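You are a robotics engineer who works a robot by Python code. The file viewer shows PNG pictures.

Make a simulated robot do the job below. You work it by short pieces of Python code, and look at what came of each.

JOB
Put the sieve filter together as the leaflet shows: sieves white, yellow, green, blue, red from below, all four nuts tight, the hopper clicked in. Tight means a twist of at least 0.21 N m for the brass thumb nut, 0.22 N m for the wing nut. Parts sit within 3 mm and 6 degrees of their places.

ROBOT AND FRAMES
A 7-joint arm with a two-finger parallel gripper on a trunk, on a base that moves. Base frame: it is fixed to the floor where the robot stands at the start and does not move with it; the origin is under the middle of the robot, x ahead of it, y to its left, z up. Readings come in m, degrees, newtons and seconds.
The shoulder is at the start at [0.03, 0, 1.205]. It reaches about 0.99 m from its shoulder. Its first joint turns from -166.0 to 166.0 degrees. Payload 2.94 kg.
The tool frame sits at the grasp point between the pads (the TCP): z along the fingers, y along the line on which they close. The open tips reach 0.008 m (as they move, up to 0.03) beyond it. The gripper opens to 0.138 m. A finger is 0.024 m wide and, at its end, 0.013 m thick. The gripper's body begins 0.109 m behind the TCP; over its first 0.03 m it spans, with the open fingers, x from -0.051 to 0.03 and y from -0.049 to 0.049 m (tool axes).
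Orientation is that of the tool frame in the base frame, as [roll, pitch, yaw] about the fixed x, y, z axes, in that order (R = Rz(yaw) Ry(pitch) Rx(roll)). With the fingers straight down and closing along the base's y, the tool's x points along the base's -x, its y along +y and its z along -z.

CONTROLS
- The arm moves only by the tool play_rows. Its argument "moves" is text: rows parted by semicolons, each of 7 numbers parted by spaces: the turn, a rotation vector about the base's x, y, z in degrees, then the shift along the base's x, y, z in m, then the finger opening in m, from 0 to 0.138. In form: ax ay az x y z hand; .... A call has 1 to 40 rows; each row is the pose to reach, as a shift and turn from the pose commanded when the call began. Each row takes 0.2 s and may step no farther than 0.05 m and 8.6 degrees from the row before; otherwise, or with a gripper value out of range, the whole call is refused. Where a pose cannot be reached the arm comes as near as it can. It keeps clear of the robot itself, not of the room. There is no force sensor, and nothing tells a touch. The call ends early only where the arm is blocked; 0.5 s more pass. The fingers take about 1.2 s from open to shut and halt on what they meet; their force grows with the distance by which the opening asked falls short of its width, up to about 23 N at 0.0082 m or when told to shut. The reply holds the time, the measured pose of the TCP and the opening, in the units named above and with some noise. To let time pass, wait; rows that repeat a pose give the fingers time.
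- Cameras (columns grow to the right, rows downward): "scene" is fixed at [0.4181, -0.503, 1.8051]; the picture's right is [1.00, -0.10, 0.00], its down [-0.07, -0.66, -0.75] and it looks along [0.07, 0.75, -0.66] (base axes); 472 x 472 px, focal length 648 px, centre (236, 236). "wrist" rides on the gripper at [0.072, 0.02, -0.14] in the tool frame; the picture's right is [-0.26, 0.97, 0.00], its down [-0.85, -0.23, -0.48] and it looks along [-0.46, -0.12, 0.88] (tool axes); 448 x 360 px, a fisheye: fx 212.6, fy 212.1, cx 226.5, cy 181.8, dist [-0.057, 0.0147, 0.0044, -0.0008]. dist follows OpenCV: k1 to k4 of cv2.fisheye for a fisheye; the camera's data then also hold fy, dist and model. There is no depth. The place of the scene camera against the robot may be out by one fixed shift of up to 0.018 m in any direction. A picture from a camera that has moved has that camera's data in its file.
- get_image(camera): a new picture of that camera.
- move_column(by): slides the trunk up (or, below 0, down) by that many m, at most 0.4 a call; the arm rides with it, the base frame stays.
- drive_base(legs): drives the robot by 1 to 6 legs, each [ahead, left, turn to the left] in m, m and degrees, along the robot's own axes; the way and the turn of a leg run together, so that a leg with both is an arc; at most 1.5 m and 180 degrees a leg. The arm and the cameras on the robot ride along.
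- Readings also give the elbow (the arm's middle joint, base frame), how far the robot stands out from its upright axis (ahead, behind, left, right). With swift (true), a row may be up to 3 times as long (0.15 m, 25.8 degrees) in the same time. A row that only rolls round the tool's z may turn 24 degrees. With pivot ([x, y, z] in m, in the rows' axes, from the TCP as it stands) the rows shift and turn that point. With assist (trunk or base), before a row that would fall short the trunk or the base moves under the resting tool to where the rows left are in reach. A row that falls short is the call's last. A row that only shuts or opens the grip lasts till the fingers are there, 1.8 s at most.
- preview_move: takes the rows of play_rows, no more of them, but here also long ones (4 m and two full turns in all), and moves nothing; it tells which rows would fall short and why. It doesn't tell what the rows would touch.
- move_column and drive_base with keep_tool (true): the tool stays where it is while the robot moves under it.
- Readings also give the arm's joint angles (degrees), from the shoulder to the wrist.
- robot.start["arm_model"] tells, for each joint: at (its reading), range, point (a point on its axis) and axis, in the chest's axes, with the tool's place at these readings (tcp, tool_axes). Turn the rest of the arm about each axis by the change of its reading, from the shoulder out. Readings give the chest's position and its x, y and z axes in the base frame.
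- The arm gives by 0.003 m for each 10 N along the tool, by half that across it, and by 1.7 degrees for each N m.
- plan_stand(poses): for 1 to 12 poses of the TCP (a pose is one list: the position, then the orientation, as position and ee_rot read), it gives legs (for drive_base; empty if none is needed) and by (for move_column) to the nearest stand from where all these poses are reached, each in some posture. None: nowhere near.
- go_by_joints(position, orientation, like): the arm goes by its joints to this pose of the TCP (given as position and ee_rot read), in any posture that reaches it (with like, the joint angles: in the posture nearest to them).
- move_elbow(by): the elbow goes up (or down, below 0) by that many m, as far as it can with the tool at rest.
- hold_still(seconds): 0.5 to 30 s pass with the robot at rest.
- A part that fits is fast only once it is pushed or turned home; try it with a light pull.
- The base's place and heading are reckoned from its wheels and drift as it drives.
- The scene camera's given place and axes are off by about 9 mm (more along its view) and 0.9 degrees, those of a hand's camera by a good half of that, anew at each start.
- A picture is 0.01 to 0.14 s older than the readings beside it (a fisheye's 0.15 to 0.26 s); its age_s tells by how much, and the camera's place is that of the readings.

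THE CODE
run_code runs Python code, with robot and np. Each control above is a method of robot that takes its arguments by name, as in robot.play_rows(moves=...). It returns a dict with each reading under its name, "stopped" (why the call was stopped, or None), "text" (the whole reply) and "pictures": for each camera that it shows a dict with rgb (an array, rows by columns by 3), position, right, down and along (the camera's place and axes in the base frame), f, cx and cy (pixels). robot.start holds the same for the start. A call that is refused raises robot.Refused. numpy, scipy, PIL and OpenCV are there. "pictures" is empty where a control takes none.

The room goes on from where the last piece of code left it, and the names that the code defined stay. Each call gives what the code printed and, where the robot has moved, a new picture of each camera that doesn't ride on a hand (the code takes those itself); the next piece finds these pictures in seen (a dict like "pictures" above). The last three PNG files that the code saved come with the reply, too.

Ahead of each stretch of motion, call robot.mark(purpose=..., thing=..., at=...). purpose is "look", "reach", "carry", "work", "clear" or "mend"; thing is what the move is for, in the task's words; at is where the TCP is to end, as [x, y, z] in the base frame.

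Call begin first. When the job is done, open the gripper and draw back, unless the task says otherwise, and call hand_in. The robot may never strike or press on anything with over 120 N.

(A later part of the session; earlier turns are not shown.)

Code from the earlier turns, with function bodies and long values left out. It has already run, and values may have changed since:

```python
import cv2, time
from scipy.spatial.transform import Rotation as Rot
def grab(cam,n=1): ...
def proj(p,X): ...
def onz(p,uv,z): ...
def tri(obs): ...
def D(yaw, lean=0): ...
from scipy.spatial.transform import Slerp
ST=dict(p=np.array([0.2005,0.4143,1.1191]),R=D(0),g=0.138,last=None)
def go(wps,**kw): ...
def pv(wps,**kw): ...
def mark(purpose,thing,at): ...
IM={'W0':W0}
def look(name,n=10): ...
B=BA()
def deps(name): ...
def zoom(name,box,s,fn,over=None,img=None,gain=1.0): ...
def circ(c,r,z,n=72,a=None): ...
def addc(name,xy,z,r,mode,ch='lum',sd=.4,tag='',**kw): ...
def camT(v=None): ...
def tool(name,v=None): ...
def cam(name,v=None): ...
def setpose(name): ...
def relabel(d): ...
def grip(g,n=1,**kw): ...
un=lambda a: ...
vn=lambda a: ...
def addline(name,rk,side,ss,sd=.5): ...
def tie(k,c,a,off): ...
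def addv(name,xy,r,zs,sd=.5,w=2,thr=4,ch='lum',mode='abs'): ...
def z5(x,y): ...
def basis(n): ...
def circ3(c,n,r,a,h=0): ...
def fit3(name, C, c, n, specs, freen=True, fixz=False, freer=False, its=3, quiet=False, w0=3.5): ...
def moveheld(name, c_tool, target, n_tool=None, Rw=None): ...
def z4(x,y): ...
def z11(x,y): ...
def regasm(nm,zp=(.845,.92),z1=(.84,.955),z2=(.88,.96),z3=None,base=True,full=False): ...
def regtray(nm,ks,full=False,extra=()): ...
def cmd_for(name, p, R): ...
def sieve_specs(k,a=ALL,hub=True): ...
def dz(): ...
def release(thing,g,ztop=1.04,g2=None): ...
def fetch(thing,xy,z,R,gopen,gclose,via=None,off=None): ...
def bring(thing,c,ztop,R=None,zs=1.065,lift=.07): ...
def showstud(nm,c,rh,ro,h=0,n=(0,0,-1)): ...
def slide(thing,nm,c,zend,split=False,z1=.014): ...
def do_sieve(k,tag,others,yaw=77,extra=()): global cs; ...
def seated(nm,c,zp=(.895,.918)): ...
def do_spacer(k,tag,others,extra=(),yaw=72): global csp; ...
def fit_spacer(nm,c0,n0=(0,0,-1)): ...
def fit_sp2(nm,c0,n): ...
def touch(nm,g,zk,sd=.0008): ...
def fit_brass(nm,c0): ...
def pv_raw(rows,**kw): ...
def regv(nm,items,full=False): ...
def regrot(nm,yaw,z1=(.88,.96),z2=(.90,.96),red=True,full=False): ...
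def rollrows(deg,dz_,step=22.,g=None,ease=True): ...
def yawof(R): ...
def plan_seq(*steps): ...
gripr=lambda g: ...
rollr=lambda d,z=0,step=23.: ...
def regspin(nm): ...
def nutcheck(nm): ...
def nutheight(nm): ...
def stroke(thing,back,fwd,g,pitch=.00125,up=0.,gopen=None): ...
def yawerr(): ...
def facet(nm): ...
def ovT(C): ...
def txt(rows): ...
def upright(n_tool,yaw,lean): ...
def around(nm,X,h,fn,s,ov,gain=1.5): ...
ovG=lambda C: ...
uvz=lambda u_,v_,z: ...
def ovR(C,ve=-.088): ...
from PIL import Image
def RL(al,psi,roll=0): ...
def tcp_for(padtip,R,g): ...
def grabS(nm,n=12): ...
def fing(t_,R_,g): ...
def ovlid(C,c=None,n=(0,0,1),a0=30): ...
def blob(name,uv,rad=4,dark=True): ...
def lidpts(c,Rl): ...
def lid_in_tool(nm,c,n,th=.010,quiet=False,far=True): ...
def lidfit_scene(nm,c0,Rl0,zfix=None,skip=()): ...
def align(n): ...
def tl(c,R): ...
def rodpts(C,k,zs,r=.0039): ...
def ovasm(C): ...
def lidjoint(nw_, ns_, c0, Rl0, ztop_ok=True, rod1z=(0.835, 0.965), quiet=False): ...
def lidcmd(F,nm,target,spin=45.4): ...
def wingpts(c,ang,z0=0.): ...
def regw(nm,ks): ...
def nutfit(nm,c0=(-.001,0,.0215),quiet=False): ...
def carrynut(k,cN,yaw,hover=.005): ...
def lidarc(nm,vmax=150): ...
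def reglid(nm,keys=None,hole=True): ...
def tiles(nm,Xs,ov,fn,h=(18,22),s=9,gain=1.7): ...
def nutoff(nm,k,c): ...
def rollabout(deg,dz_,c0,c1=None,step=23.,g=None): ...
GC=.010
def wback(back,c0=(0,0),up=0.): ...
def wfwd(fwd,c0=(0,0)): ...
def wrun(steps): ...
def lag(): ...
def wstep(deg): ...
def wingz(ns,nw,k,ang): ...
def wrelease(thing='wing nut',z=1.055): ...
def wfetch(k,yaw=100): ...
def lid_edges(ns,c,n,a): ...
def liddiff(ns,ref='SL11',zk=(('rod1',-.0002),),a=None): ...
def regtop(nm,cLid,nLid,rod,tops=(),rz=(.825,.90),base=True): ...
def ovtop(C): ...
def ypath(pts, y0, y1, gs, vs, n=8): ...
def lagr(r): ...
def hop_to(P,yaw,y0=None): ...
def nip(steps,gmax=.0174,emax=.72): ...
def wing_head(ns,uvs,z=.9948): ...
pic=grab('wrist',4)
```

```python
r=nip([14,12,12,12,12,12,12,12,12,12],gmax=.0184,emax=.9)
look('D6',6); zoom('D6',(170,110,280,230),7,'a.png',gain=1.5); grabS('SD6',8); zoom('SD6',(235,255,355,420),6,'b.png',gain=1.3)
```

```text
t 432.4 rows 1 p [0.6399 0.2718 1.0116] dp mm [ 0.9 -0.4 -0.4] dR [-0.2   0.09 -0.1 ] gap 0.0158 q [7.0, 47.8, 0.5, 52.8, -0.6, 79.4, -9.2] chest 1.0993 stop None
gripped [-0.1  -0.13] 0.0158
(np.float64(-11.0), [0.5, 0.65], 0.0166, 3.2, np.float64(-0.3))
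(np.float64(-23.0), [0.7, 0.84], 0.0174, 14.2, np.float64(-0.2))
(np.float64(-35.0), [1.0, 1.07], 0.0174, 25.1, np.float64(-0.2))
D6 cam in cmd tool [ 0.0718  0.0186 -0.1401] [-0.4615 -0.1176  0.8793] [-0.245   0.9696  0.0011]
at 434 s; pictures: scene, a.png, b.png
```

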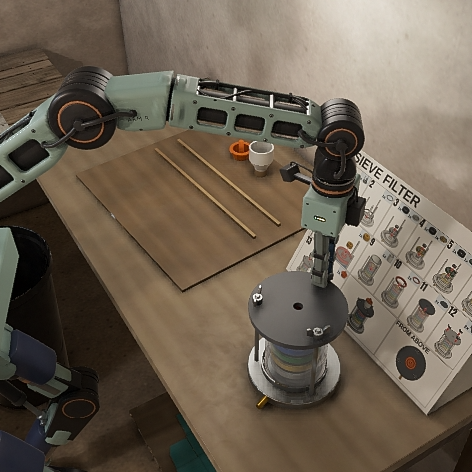

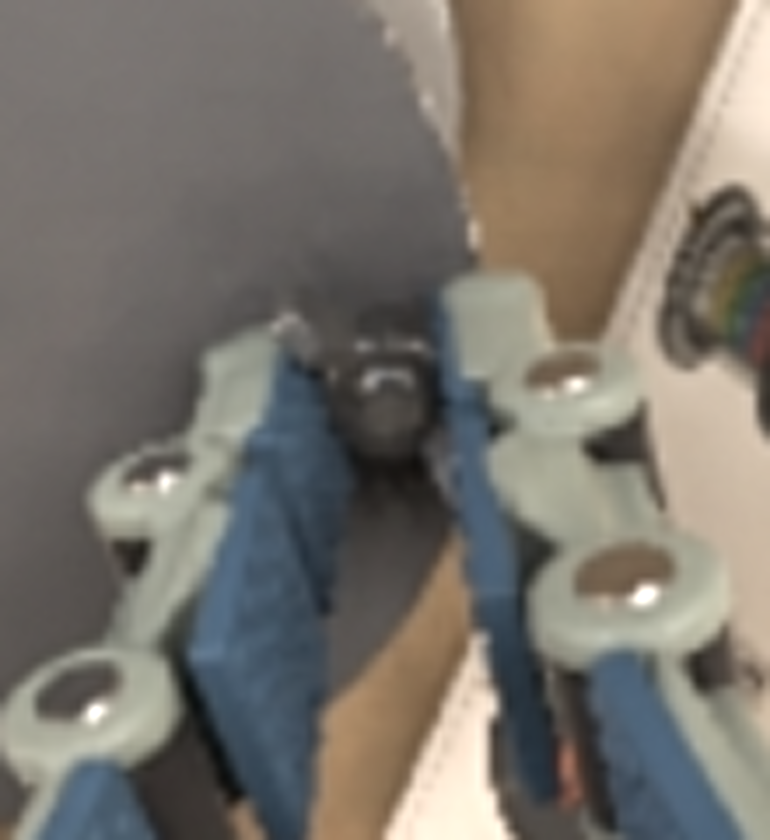

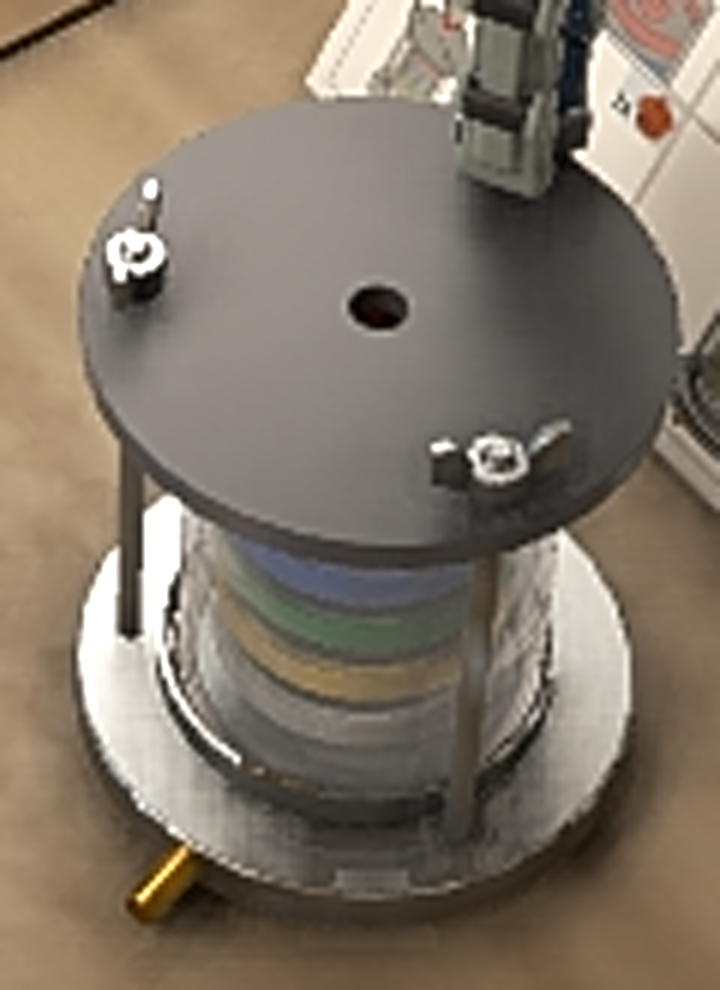

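```python
mark('work','wing nut',ST['p']); ST['g']=.006
for d_ in (12,12,12,12,12,12,12):
    e,r=wstep(d_)
    if r['finger_gap']>=.0190 or e>=1.55: break
look('D7',6); zoom('D7',(170,110,280,230),7,'a.png',gain=1.5); grabS('SD7',8); zoom('SD7',(235,255,355,420),6,'b.png',gain=1.3)
```

```text
(np.float64(-47.0), [1.2, 1.23], 0.0176, 36.2, np.float64(-0.1))
(np.float64(-59.0), [1.5, 1.53], 0.0183, 47.1, np.float64(-0.1))
(np.float64(-71.0), [1.4, 1.55], 0.021, 58.4, np.float64(0.2))
D7 cam in cmd tool [ 0.0725  0.018  -0.1411] [-0.4609 -0.1153  0.88  ] [-0.2367  0.9716  0.0034]
at 436 s; pictures: scene, a.png, b.png
```

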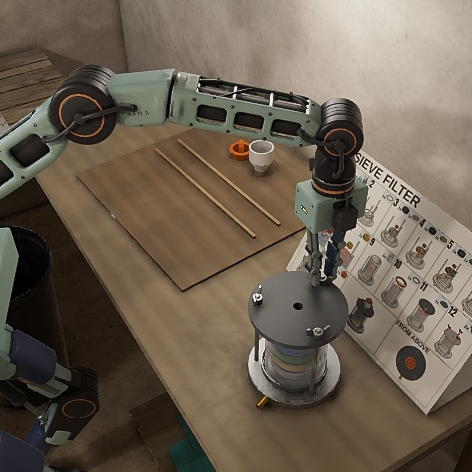

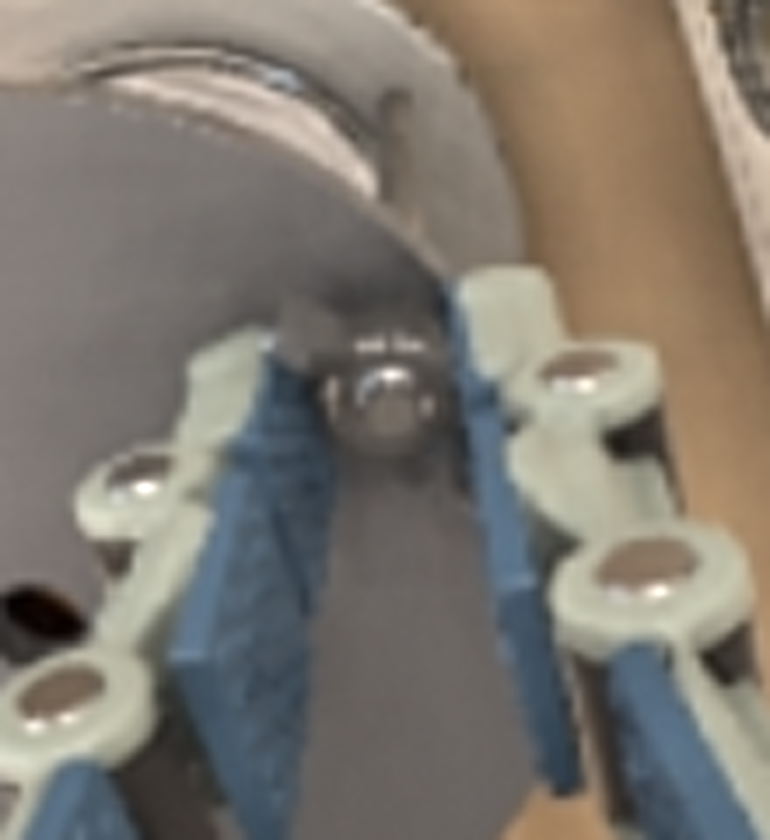

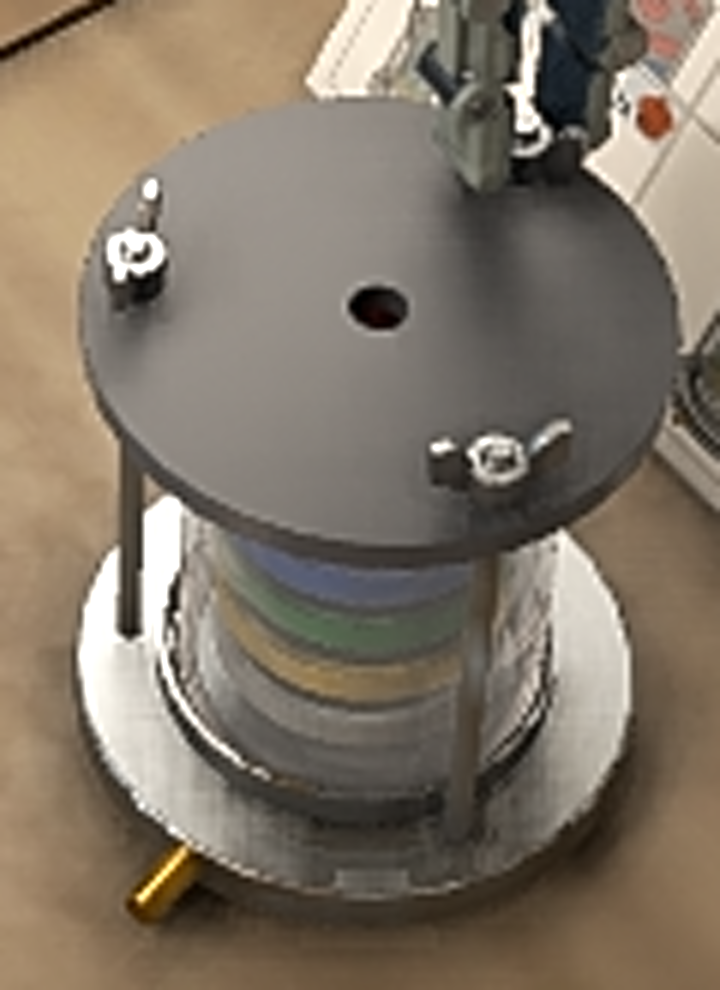

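```python
r=hop_to([.6090,.1563,1.0120],-15); print('free',yawerr())
pic=grab('wrist',4); IM['D8']=pic; zoom('D8',(170,110,280,230),7,'c.png',gain=1.5)
mark('work','wing nut',ST['p']); r=grip(.006); print('gripped',yawerr(),r['finger_gap'])
for d_ in (23,23,15,12,12,12,12,12):
    e,r=wstep(d_)
    if r['finger_gap']>=.0182 or e>=1.3: break
look('D9',6); zoom('D9',(170,110,280,230),7,'a.png',gain=1.5); grabS('SD9',8); zoom('SD9',(235,255,355,420),6,'b.png',gain=1.3)
```

```text
t 437.4 rows 3 p [0.6384 0.2702 1.0363] dp mm [-0.6 -2.   0.3] dR [-0.   0.  -0.1] gap 0.0312 q [1.2, 48.0, -13.2, 49.5, 9.8, 83.5, 60.0] chest 1.0993 stop None
free [-0.1  -0.13]
11 every row is in reach
t 439.9 rows 11 p [0.6094 0.1554 1.011 ] dp mm [ 0.4 -0.9 -1. ] dR [-0.17  0.15 -0.1 ] gap 0.0312 q [15.7, 46.6, -3.9, 55.3, 2.7, 78.2, -3.6] chest 1.0993 stop None
free [-0.1  -0.12]
t 440.7 rows 1 p [0.6095 0.1559 1.011 ] dp mm [ 0.5 -0.4 -1. ] dR [-0.19  0.05 -0.1 ] gap 0.0161 q [15.7, 46.6, -3.9, 55.3, 2.7, 78.2, -3.6] chest 1.0993 stop None
gripped [-0.1  -0.13] 0.0161
(np.float64(-38.0), [1.8, 1.9], 0.0247, 16.0, np.float64(0.2))
D9 cam in cmd tool [ 0.0724  0.0193 -0.1404] [-0.4624 -0.1118  0.8797] [-0.2308  0.973   0.0025]
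at 441 s; pictures: scene, c.png, a.png, b.png
```

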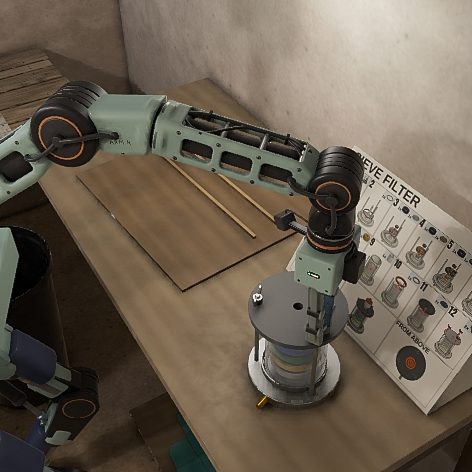

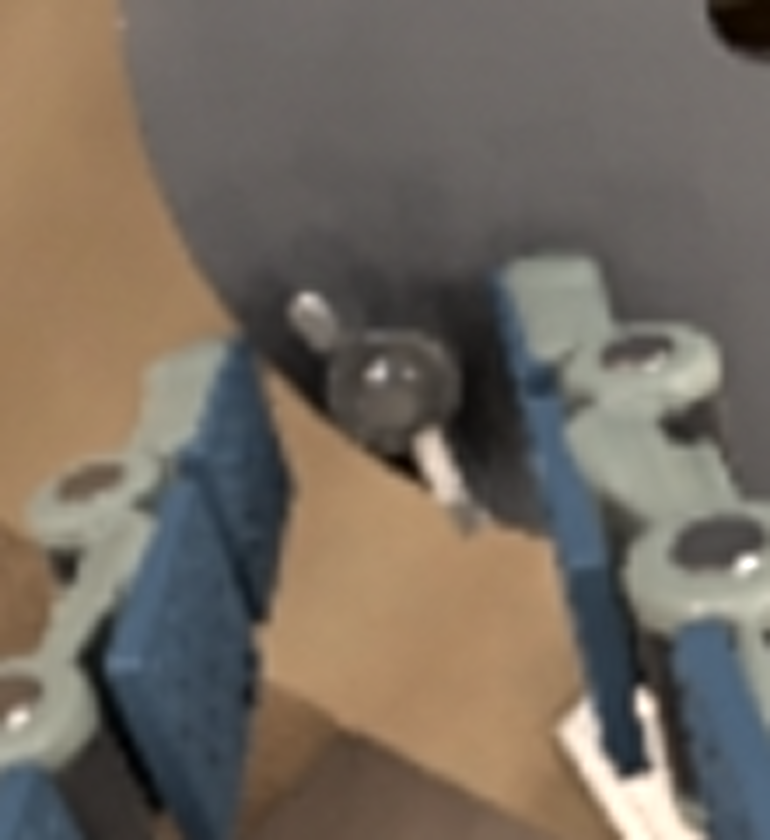

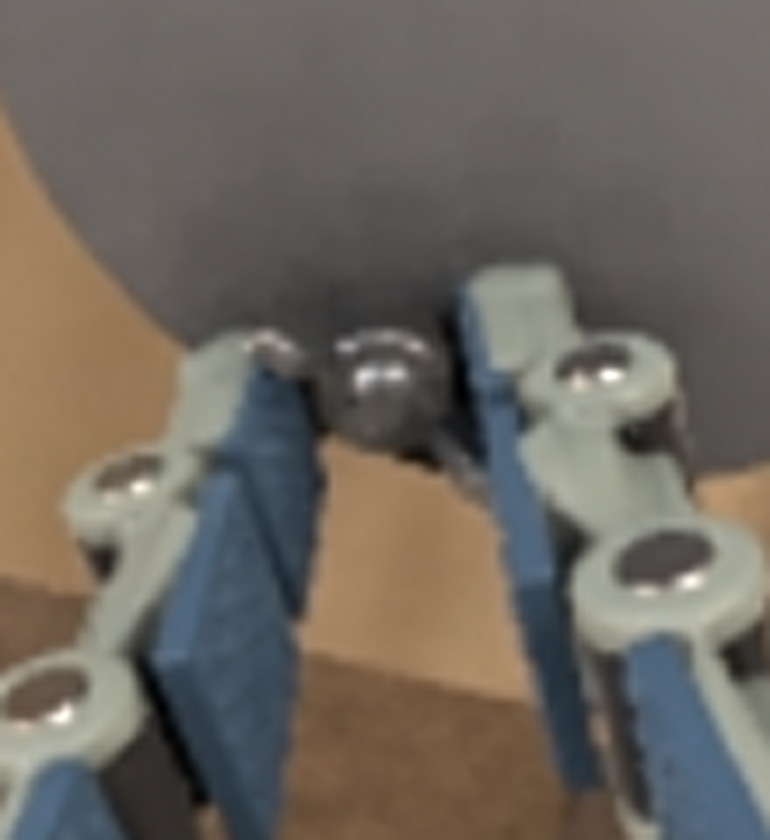

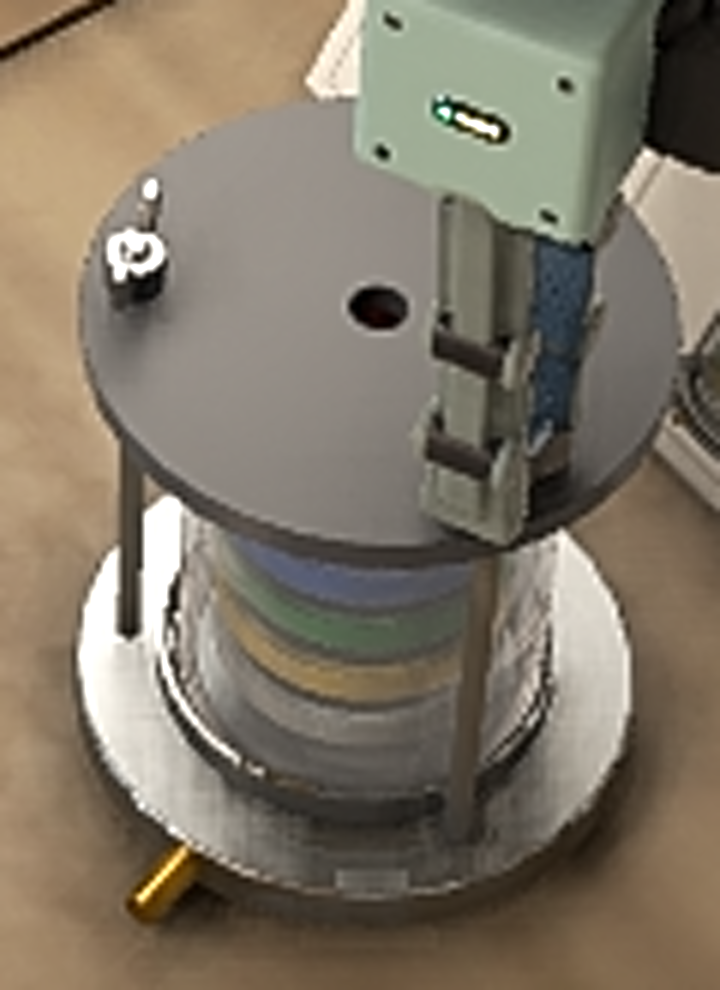

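```python
r=wrelease(z=1.05); grabS('SE0',12)
zoom('SE0',(222,132,282,186),16,'a.png',gain=1.2)
best=[]
for nm,p in IM.items():
    if p.get('model')!='fisheye' or 'read' not in p: continue
    C=cam(nm)
    for k,X in(('hop',np.r_[B.v['hop'],.85]),('or',np.array([.572,.915,.83]))):
        uv=proj(C,X)[0]; d=np.linalg.norm(X-C['position'])
        if 25<uv[0]<423 and 18<uv[1]<255 and np.hypot(uv[0]-224,uv[1]-180)<205 and (X-C['position'])@C['along']>0: best.append((k,round(d,3),nm,round(np.degrees(np.arcsin((C['position'][2]-X[2])/d)))))
best.sort(); print([b for b in best if b[0]=='hop'][:12]); print([b for b in best if b[0]=='or'][:12])
for key,fn,X in(('hop','b.png',np.r_[B.v['hop'],.85]),('or','c.png',np.array([.572,.915,.83]))):
    ims=[]
    for k,d,nm,el in [b for b in best if b[0]==key][:8]:
        C=cam(nm); u=proj(C,X)[0].round().astype(int); a=np.pad(IM[nm]['avg'],((50,50),(50,50),(0,0)))[u[1]+50-42:u[1]+50+42,u[0]+50-42:u[0]+50+42]
        ims.append(np.clip(cv2.resize(a,None,fx=4,fy=4,interpolation=cv2.INTER_CUBIC)*1.2,0,255).astype(np.uint8))
    Image.fromarray(np.concatenate([np.concatenate(ims[:4],1),np.concatenate(ims[4:],1)],0)).save(fn)
```

```text
t 442.7 rows 3 p [0.6096 0.1563 1.0481] dp mm [ 0.6  0.  -1.9] dR [-0.22  0.04 -0.2 ] gap 0.0395 q [13.9, 46.5, -8.3, 49.7, 5.9, 84.2, 18.1] chest 1.0993 stop None
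[('hop', np.float64(0.204), 'T2', 28), ('hop', np.float64(0.242), 'T1', 42), ('hop', np.float64(0.27), 'L1', 38), ('hop', np.float64(0.27), 'U2', 35), ('hop', np.float64(0.286), 'D', 27), ('hop', np.float64(0.316), 'C', 35), ('hop', np.float64(0.331), 'U1', 43), ('hop', np.float64(0.333), 'E', 40), ('hop', np.float64(0.405), 'N1', 25), ('hop', np.float64(0.447), 'B', 49), ('hop', np.float64(0.659), 'C8', 28), ('hop', np.float64(0.659), 'C9', 28)]
[('or', np.float64(0.242), 'U2', 47), ('or', np.float64(0.269), 'D', 34), ('or', np.float64(0.285), 'L1', 41), ('or', np.float64(0.292), 'V1', 41), ('or', np.float64(0.299), 'T2', 23), ('or', np.float64(0.306), 'C', 41), ('or', np.float64(0.321), 'U1', 50), ('or', np.float64(0.326), 'E', 46), ('or', np.float64(0.331), 'T1', 33), ('or', np.float64(0.516), 'B', 44), ('or', np.float64(0.761), 'C8', 26), ('or', np.float64(0.761), 'C9', 26)]
at 443 s; pictures: scene, a.png, b.png, c.png
```

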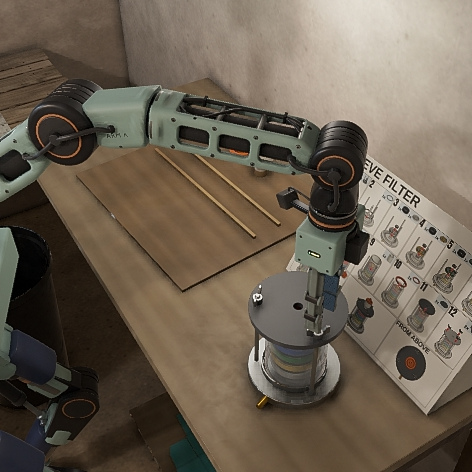

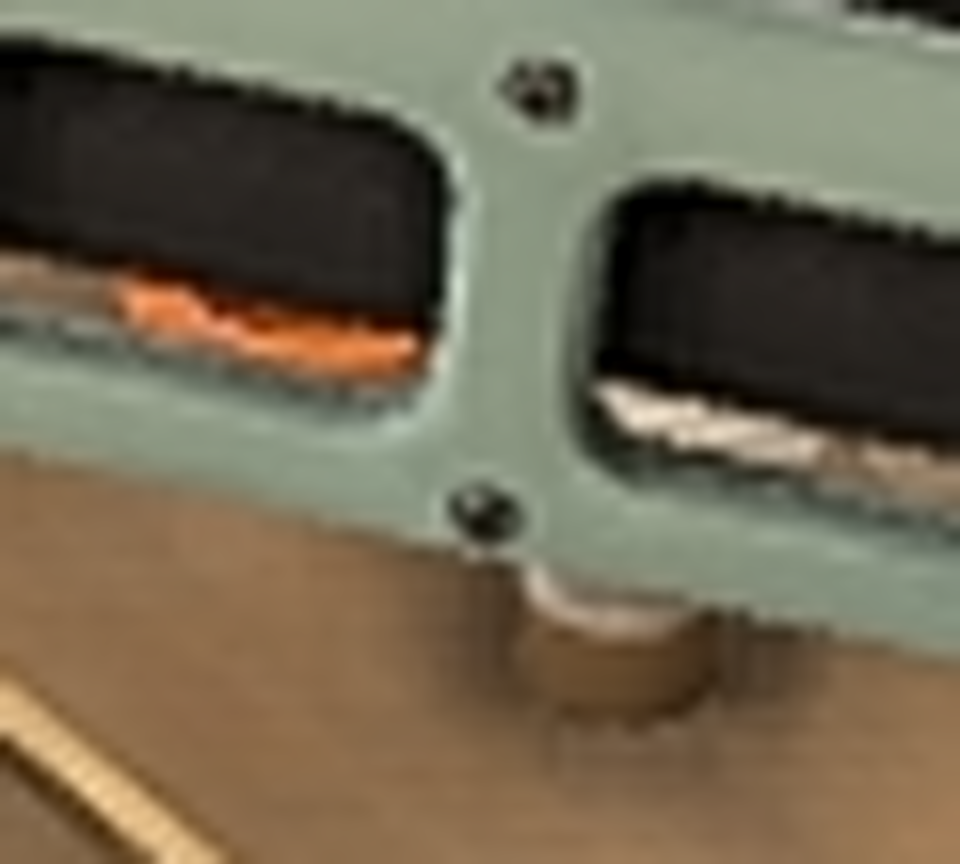

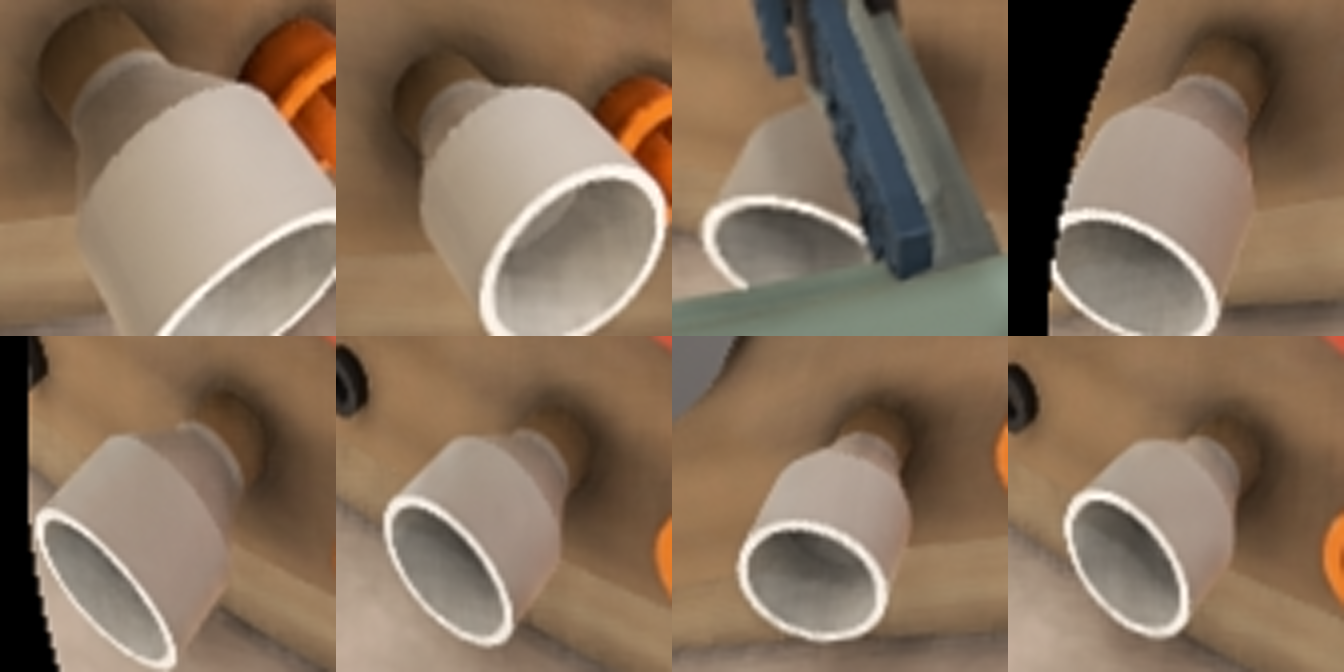

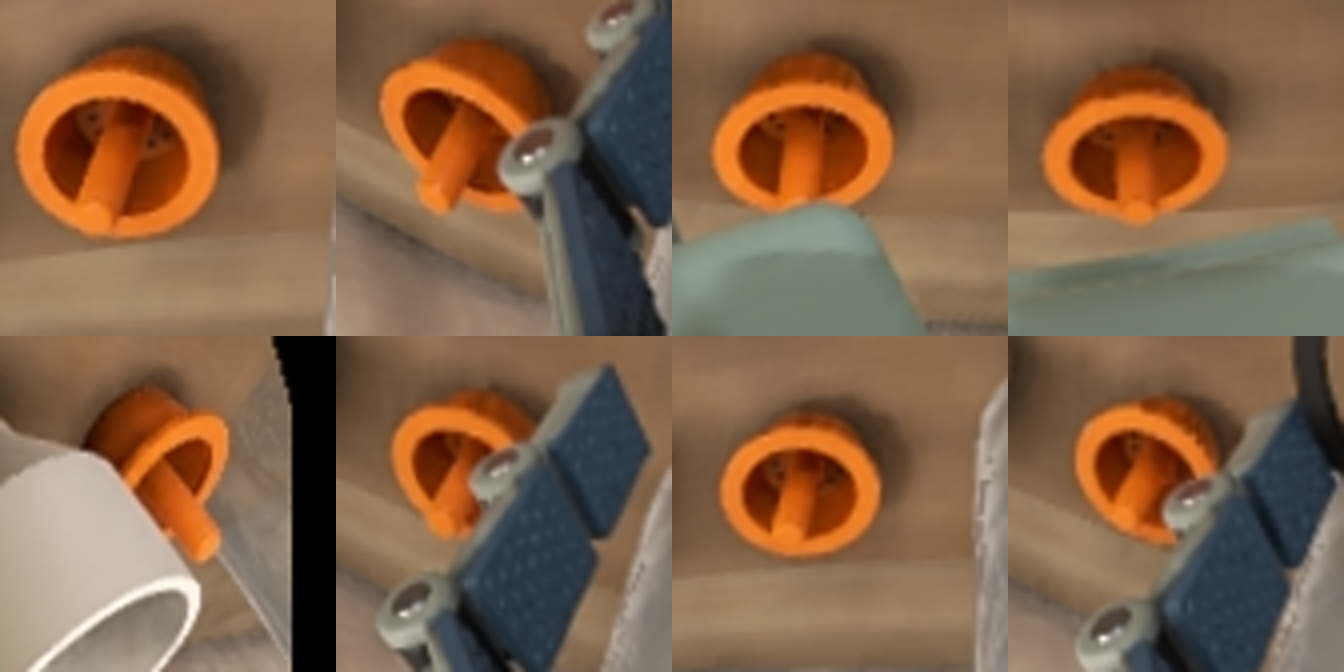

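```python
B.var('orange',np.array([.572,.915])); B.var('z_of',[.836]); B.var('r_of',[.0285]); B.var('r_ofi',[.021])
ob=[]
for nm,(du,dv) in (('U2',(118,152)),('U1',(800-672,490-336)),('L1',(803-672,150)),('V1',(1135-1008,152))):
    C=cam(nm); u=proj(C,np.array([.572,.915,.83]))[0].round().astype(int); ob.append((C,np.array([u[0]-42+(du+.5)/4-.5,u[1]-42+(dv+.5)/4-.5])))
ob.append((cam('SL1'),np.array([180+(488+.5)/8-.5,120+(225+.5)/8-.5]))); X,res=tri(ob); print(X,res); B.v['orange']=X[:2].copy(); B.v['z_of']=X[2:].copy()
ob=[]
for nm,(du,dv) in (('U2',(94,214)),('U1',(789-672,530-336)),('D',(432-336,193)),('T2',(203,542-336)),('V1',(1138-1008,212))):
    C=cam(nm); u=proj(C,np.array([.572,.915,.83]))[0].round().astype(int); ob.append((C,np.array([u[0]-42+(du+.5)/4-.5,u[1]-42+(dv+.5)/4-.5])))
ob.append((cam('SL1'),np.array([180+(490+.5)/8-.5,120+(168+.5)/8-.5]))); Xs,res=tri(ob); print('stem top',Xs,res)
for it in range(3):
    for nm in('U2','U1','L1','V1','SL1'):
        a=np.arange(0,360,10.); C=cam(nm); rel=(a-np.degrees(np.arctan2(*(B.v['orange']-C['position'][:2])[::-1]))+180)%360-180
        m=(np.abs(rel)>30)&(np.abs(rel)<115)
        if nm=='SL1': m&=rel>0
        addc(nm,'orange','z_of','r_of','fall','r',sd=.4,a=a[m],w=2.5 if it==0 else 1.5); addc(nm,'orange','z_of','r_ofi','rise','r',sd=.4,a=a[(np.abs(rel)>45)&((nm!='SL1')|(rel>0))],w=2.5 if it==0 else 1.5)
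    B.solve(['orange','z_of','r_of','r_ofi'])
print({k:B.v[k] for k in('orange','z_of','r_of','r_ofi')})
def prof(C,c,L): return [(proj(C,circ(c,r_,z_,n=36)),col) for (r_,z_),col in zip(L,[(0,255,255),(255,0,255),(0,255,0),(255,255,0),(0,0,255),(255,0,0)]*2)]
HP=[(.0298,.889),(.0298,.852),(.0145,.828),(.0145,.825),(.0155,.8094)]
OP=[(B.v['r_of'][0],B.v['z_of'][0]),(B.v['r_of'][0],B.v['z_of'][0]-.004),(.021,.8094),(.006,Xs[2])]
ims=[]
for nm in('T2','T1'):
    around(nm,np.r_[B.v['hop'],.85],(55,55),'t.png',6,prof(cam(nm),B.v['hop'],HP),gain=1.2); ims.append(cv2.resize(np.array(Image.open('t.png')),(660,660)))
Image.fromarray(np.concatenate(ims,1)).save('a.png')
ims=[]
for nm in('T2','U2'):
    around(nm,np.r_[B.v['orange'],.835],(33,33),'t.png',10,prof(cam(nm),B.v['orange'],OP),gain=1.2); ims.append(cv2.resize(np.array(Image.open('t.png')),(660,660)))
Image.fromarray(np.concatenate(ims,1)).save('b.png')
zoom('SL1',(222,132,282,186),16,'c.png',prof(cam('SL1'),B.v['hop'],HP)+prof(cam('SL1'),B.v['orange'],OP),gain=1.2)
```

```text
[0.5697 0.8976 0.8327] [array([-0.6,  0.5]), array([-0.1,  0. ]), array([ 0.5, -0. ]), array([0.4, 1.1]), array([-0.2,  0.8])]
stem top [0.5707 0.8975 0.8552] [array([-0.2,  0.3]), array([-0.3,  0.6]), array([0.6, 0.6]), array([0.4, 0.5]), array([-0.1, -0.6]), array([-0.1,  0.6])]
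{'orange': array([0.5712, 0.8979]), 'z_of': array([0.8337]), 'r_of': array([0.0301]), 'r_ofi': array([0.0217])}
at 443 s; pictures: t.png, b.png, c.png
```

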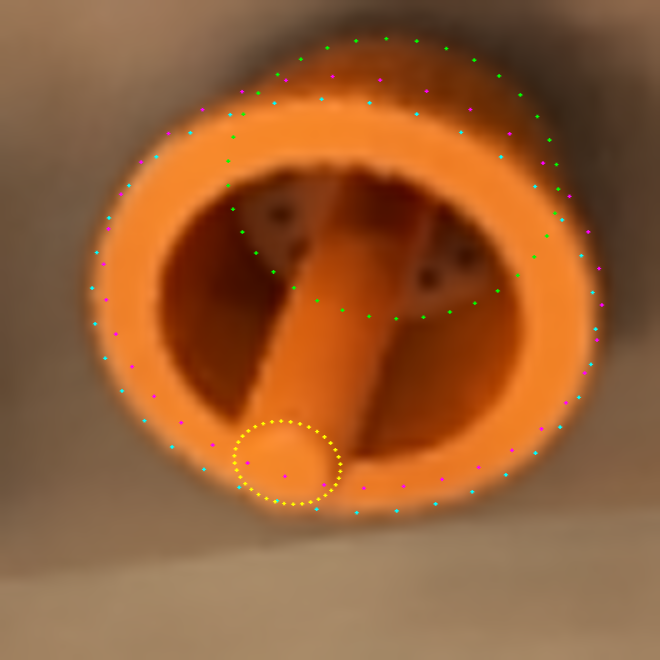

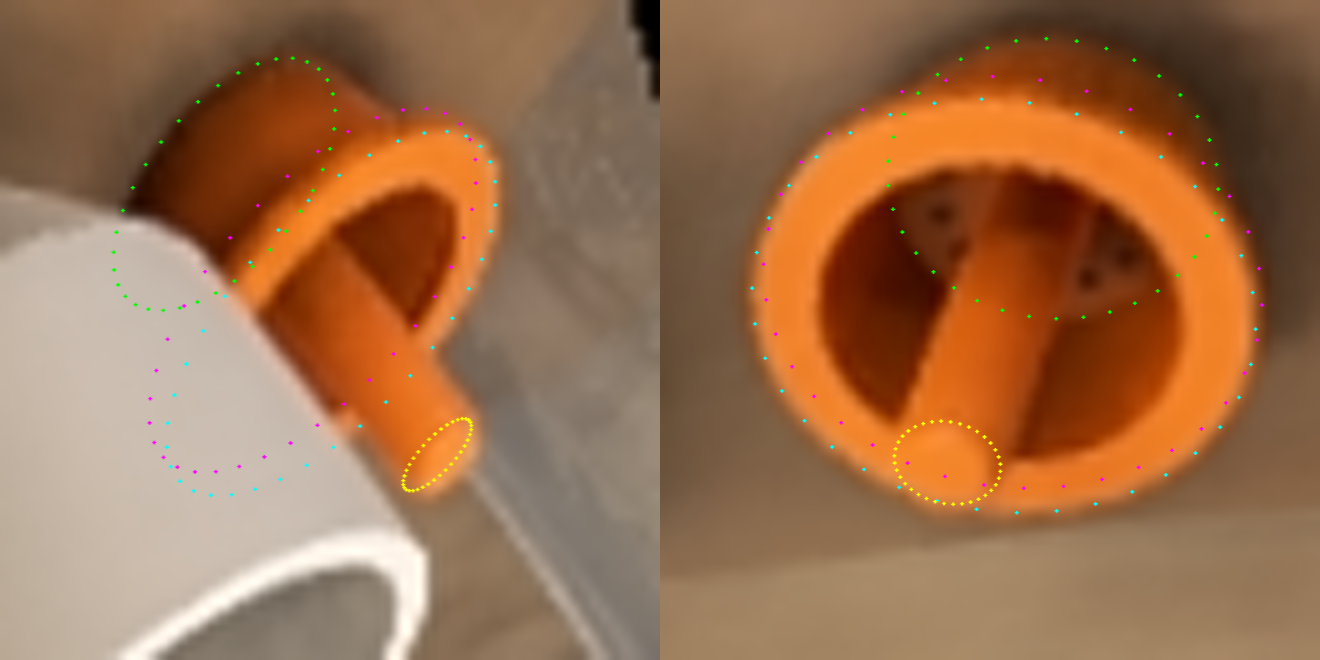

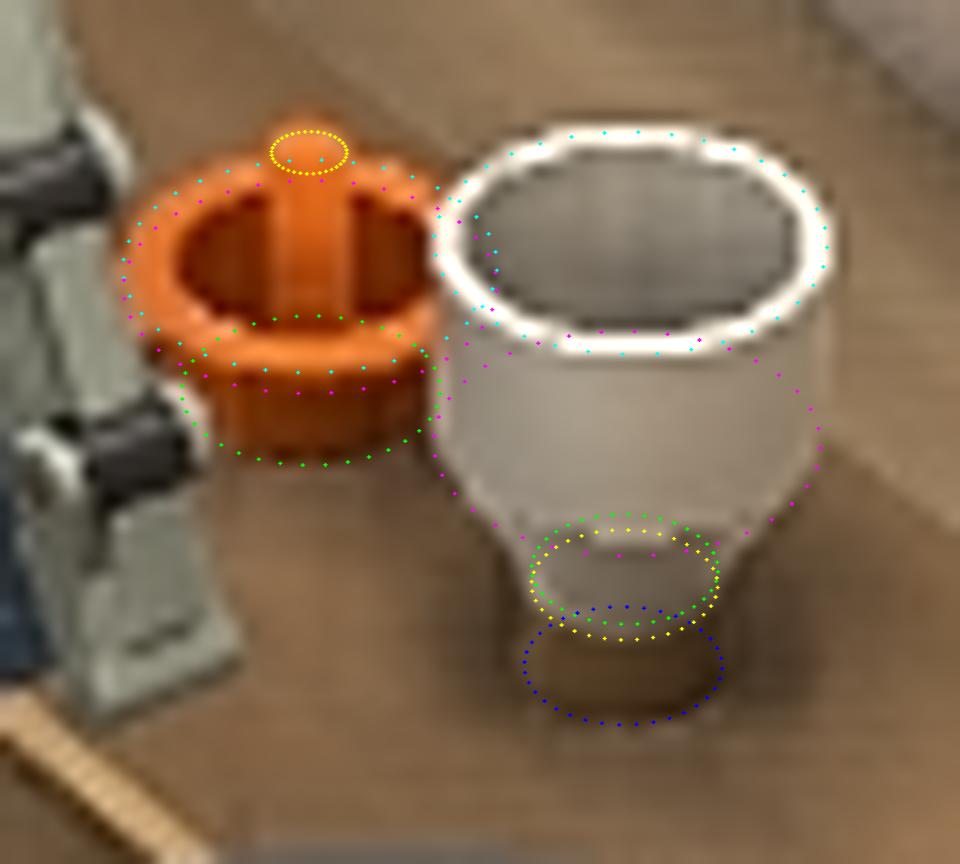

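```python
RH=D(38,21); GH=np.r_[B.v['hop'],.872]-RH.apply([0,0,.012]); a=ST['p']; s=Slerp([0,1],Rot.concatenate([ST['R'],RH])); G1=GH-RH.apply([0,0,.04])
wp=[(np.array([.585,.33,1.05]),s(.35),.055),(np.array([.565,.68,1.0]),s(.9),.085),(G1-RH.apply([0,0,.025]),RH,.085,.2),(G1,RH,.085,.1)]; bl=[.08,.08,.02]
if pv(wp+[(GH,RH,.085)],blend=bl+[0]):
    mark('reach','hopper',GH); r=go(wp,blend=bl,v=.24)
    look('H1',12); regv('H1',[lambda it:addc('H1','hop','z_hop','r_hop','ridge','lum',sd=.4,w=3 if it==0 else 1.8)]); C=cam('H1')
    zoom('H1',(130,60,370,270),5,'a.png',prof(C,B.v['hop'],HP)+prof(C,B.v['orange'],OP),gain=1.2)
```

```text
19 every row is in reach
t 446.4 rows 17 p [0.5967 0.806  0.9187] dp mm [-0.  -0.1 -1.8] dR [-0.2   0.1  -0.14] gap 0.085 q [-32.9, 56.0, 10.2, 56.6, -11.3, 47.2, 5.4] chest 1.0994 stop None
H1 cam in cmd tool [ 0.0718  0.0209 -0.1379] [-0.4582 -0.1265  0.8798] [-0.2617  0.9652  0.0024]
   ('hop', 'z_hop') 36 0.33
H1 BA [-0.12 -0.57 -0.8  -0.12 -0.07 -0.06] read [-0.03 -0.06 -1.85 -0.2   0.1  -0.14] pic [ 0.65  1.06 -1.88 -0.17  0.03  0.04]
at 446 s; pictures: scene, a.png
```

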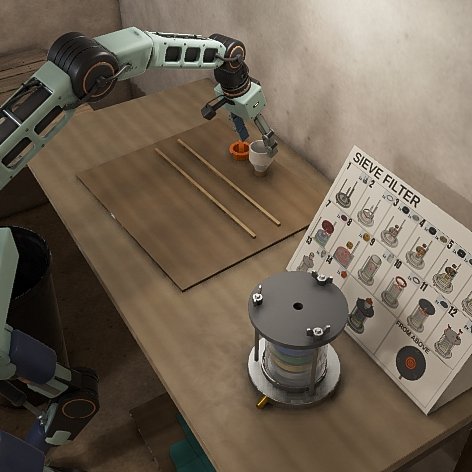

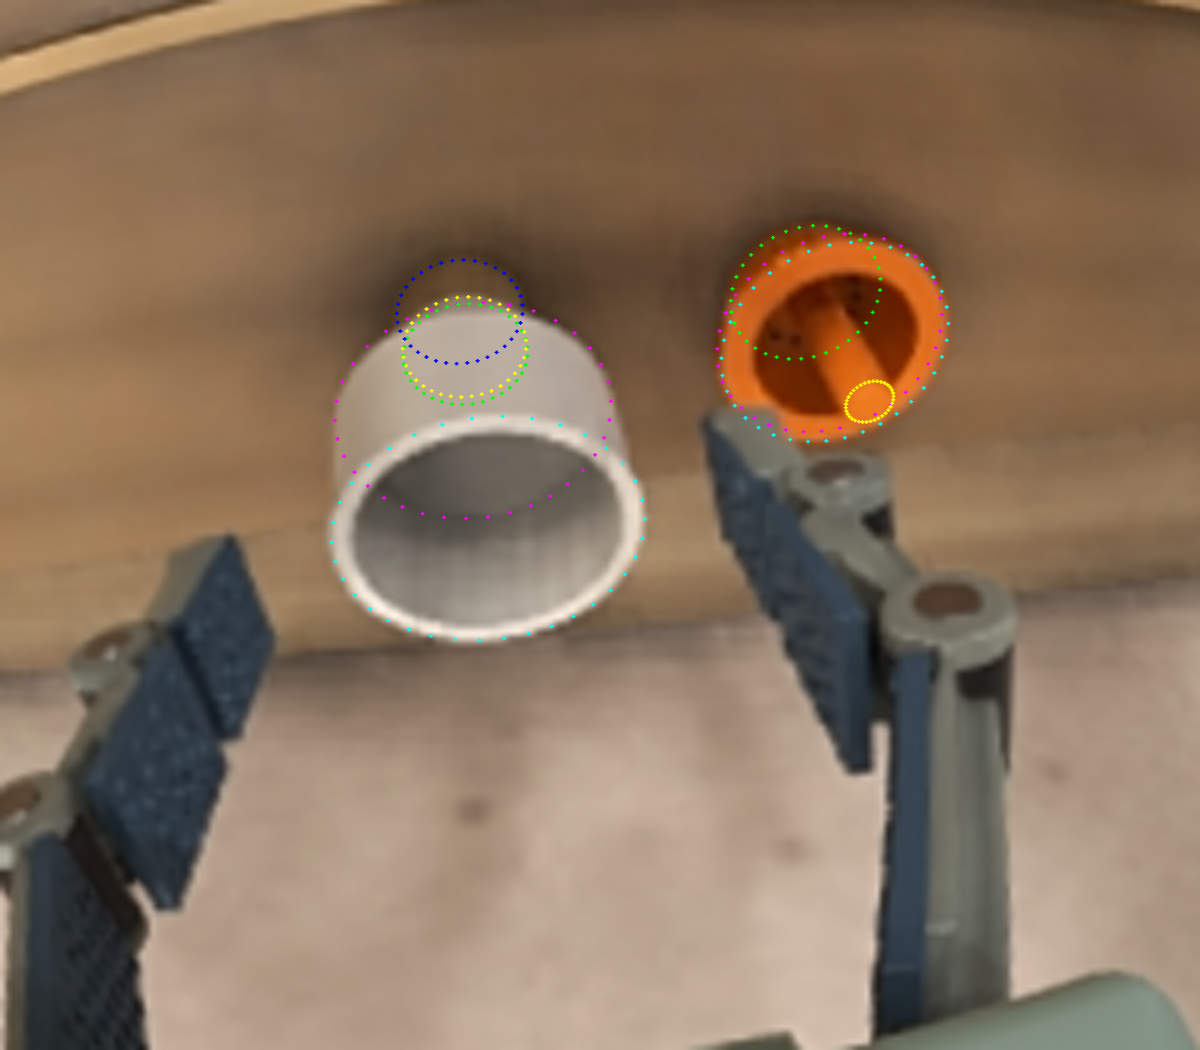

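```python
G,Rg=cmd_for('H1',GH,RH); print((G-GH)*1e3)
mark('reach','hopper',G); r=go([(G-RH.apply([0,0,.012]),Rg,.078,.1),(G,Rg,.074,.05)],blend=0)
r=grip(.05)
look('H2',10); setpose('H2'); deps('H2'); t_,R_=tool('H2'); CT=camT()
cH=(np.r_[B.v['hop'],.8891]-t_)@R_; nH=np.array([0,0,1.])@R_; print(cH,nH)
def hopfit(nm,c,n,freen=True):
    al=np.arange(0,360,6.); P=circ3(c,n,.0282,al); y=P[:,1]-c[1]; side=((CT['position']-c)@(P-c).T)>0
    sp=[(.0282,0,'ridge','lum',al[np.abs(y)<.024]),(.0298,-.036,'abs','warm',al[side&(np.abs(y)<.021)])]
    return fit3(nm,CT,c,n,sp,freen=freen,w0=2.5)
c2,n2,_=hopfit('H2',cH,nH)
if .055<r['finger_gap']<.063:
    mark('carry','hopper',ST['p']+[0,0,.03]); r=go([(ST['p']+[0,0,.03],None,None,.06)])
    look('H3',10); setpose('H3'); deps('H3'); grabS('SH3'); c3,n3,_=hopfit('H3',c2,n2)
    def ovh(C,c,n): return [(proj(C,circ3(c,n,r_,np.arange(0,360,10),h_)),col) for (r_,h_),col in zip([(.0298,0),(.0298,-.036),(.0145,-.064),(.007,-.078)],[(0,255,255),(255,0,255),(0,255,0),(255,0,0)])]
    zoom('H3',(150,70,310,270),5,'a.png',ovh(CT,c3,n3),gain=1.2); t_,R_=tool('H3')
    zoom('SH3',(232,115,292,186),14,'b.png',ovh(cam('SH3'),t_+R_@c3,R_@n3),gain=1.2); zoom('SH3',(232,115,292,186),14,'c.png',gain=1.2)
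```

```text
[0.1204 0.5713 0.7957]
t 447.9 rows 4 p [0.6078 0.8144 0.8821] dp mm [-0.3 -1.1 -1.9] dR [ 0.01 -0.09 -0.12] gap 0.0737 q [-33.1, 61.6, 10.1, 51.9, -11.4, 46.2, 4.9] chest 1.0993 stop None
t 448.4 rows 1 p [0.6077 0.8145 0.8822] dp mm [-0.4 -1.  -1.8] dR [ 0.01 -0.09 -0.12] gap 0.0592 q [-33.1, 61.5, 10.1, 51.9, -11.4, 46.2, 4.8] chest 1.0993 stop None
H2 cam in cmd tool [ 0.0726  0.018  -0.1397] [-0.4607 -0.1239  0.8788] [-0.2615  0.9652 -0.001 ]
[-0.0062  0.0009 -0.0042] [-0.3597  0.0023 -0.9331]
H2 c mm [-6.63 -0.2  -3.54] n [-0.3747 -0.0015 -0.9272] r [np.float64(28.2), np.float64(29.8)] pts [38, 3] mad 0.1
t 449.6 rows 4 p [0.6088 0.8145 0.9123] dp mm [ 0.7 -1.  -1.7] dR [ 0.01 -0.09 -0.02] gap 0.0592 q [-33.2, 59.6, 10.4, 50.7, -11.1, 49.4, 4.6] chest 1.0993 stop None
H3 cam in cmd tool [ 0.0722  0.0197 -0.1395] [-0.4582 -0.1268  0.8797] [-0.2639  0.9646  0.0015]
H3 c mm [-7.15 -0.28 -2.52] n [-0.3686  0.     -0.9296] r [np.float64(28.2), np.float64(29.8)] pts [38, 12] mad 0.11
at 450 s; pictures: scene, a.png, b.png, c.png
```

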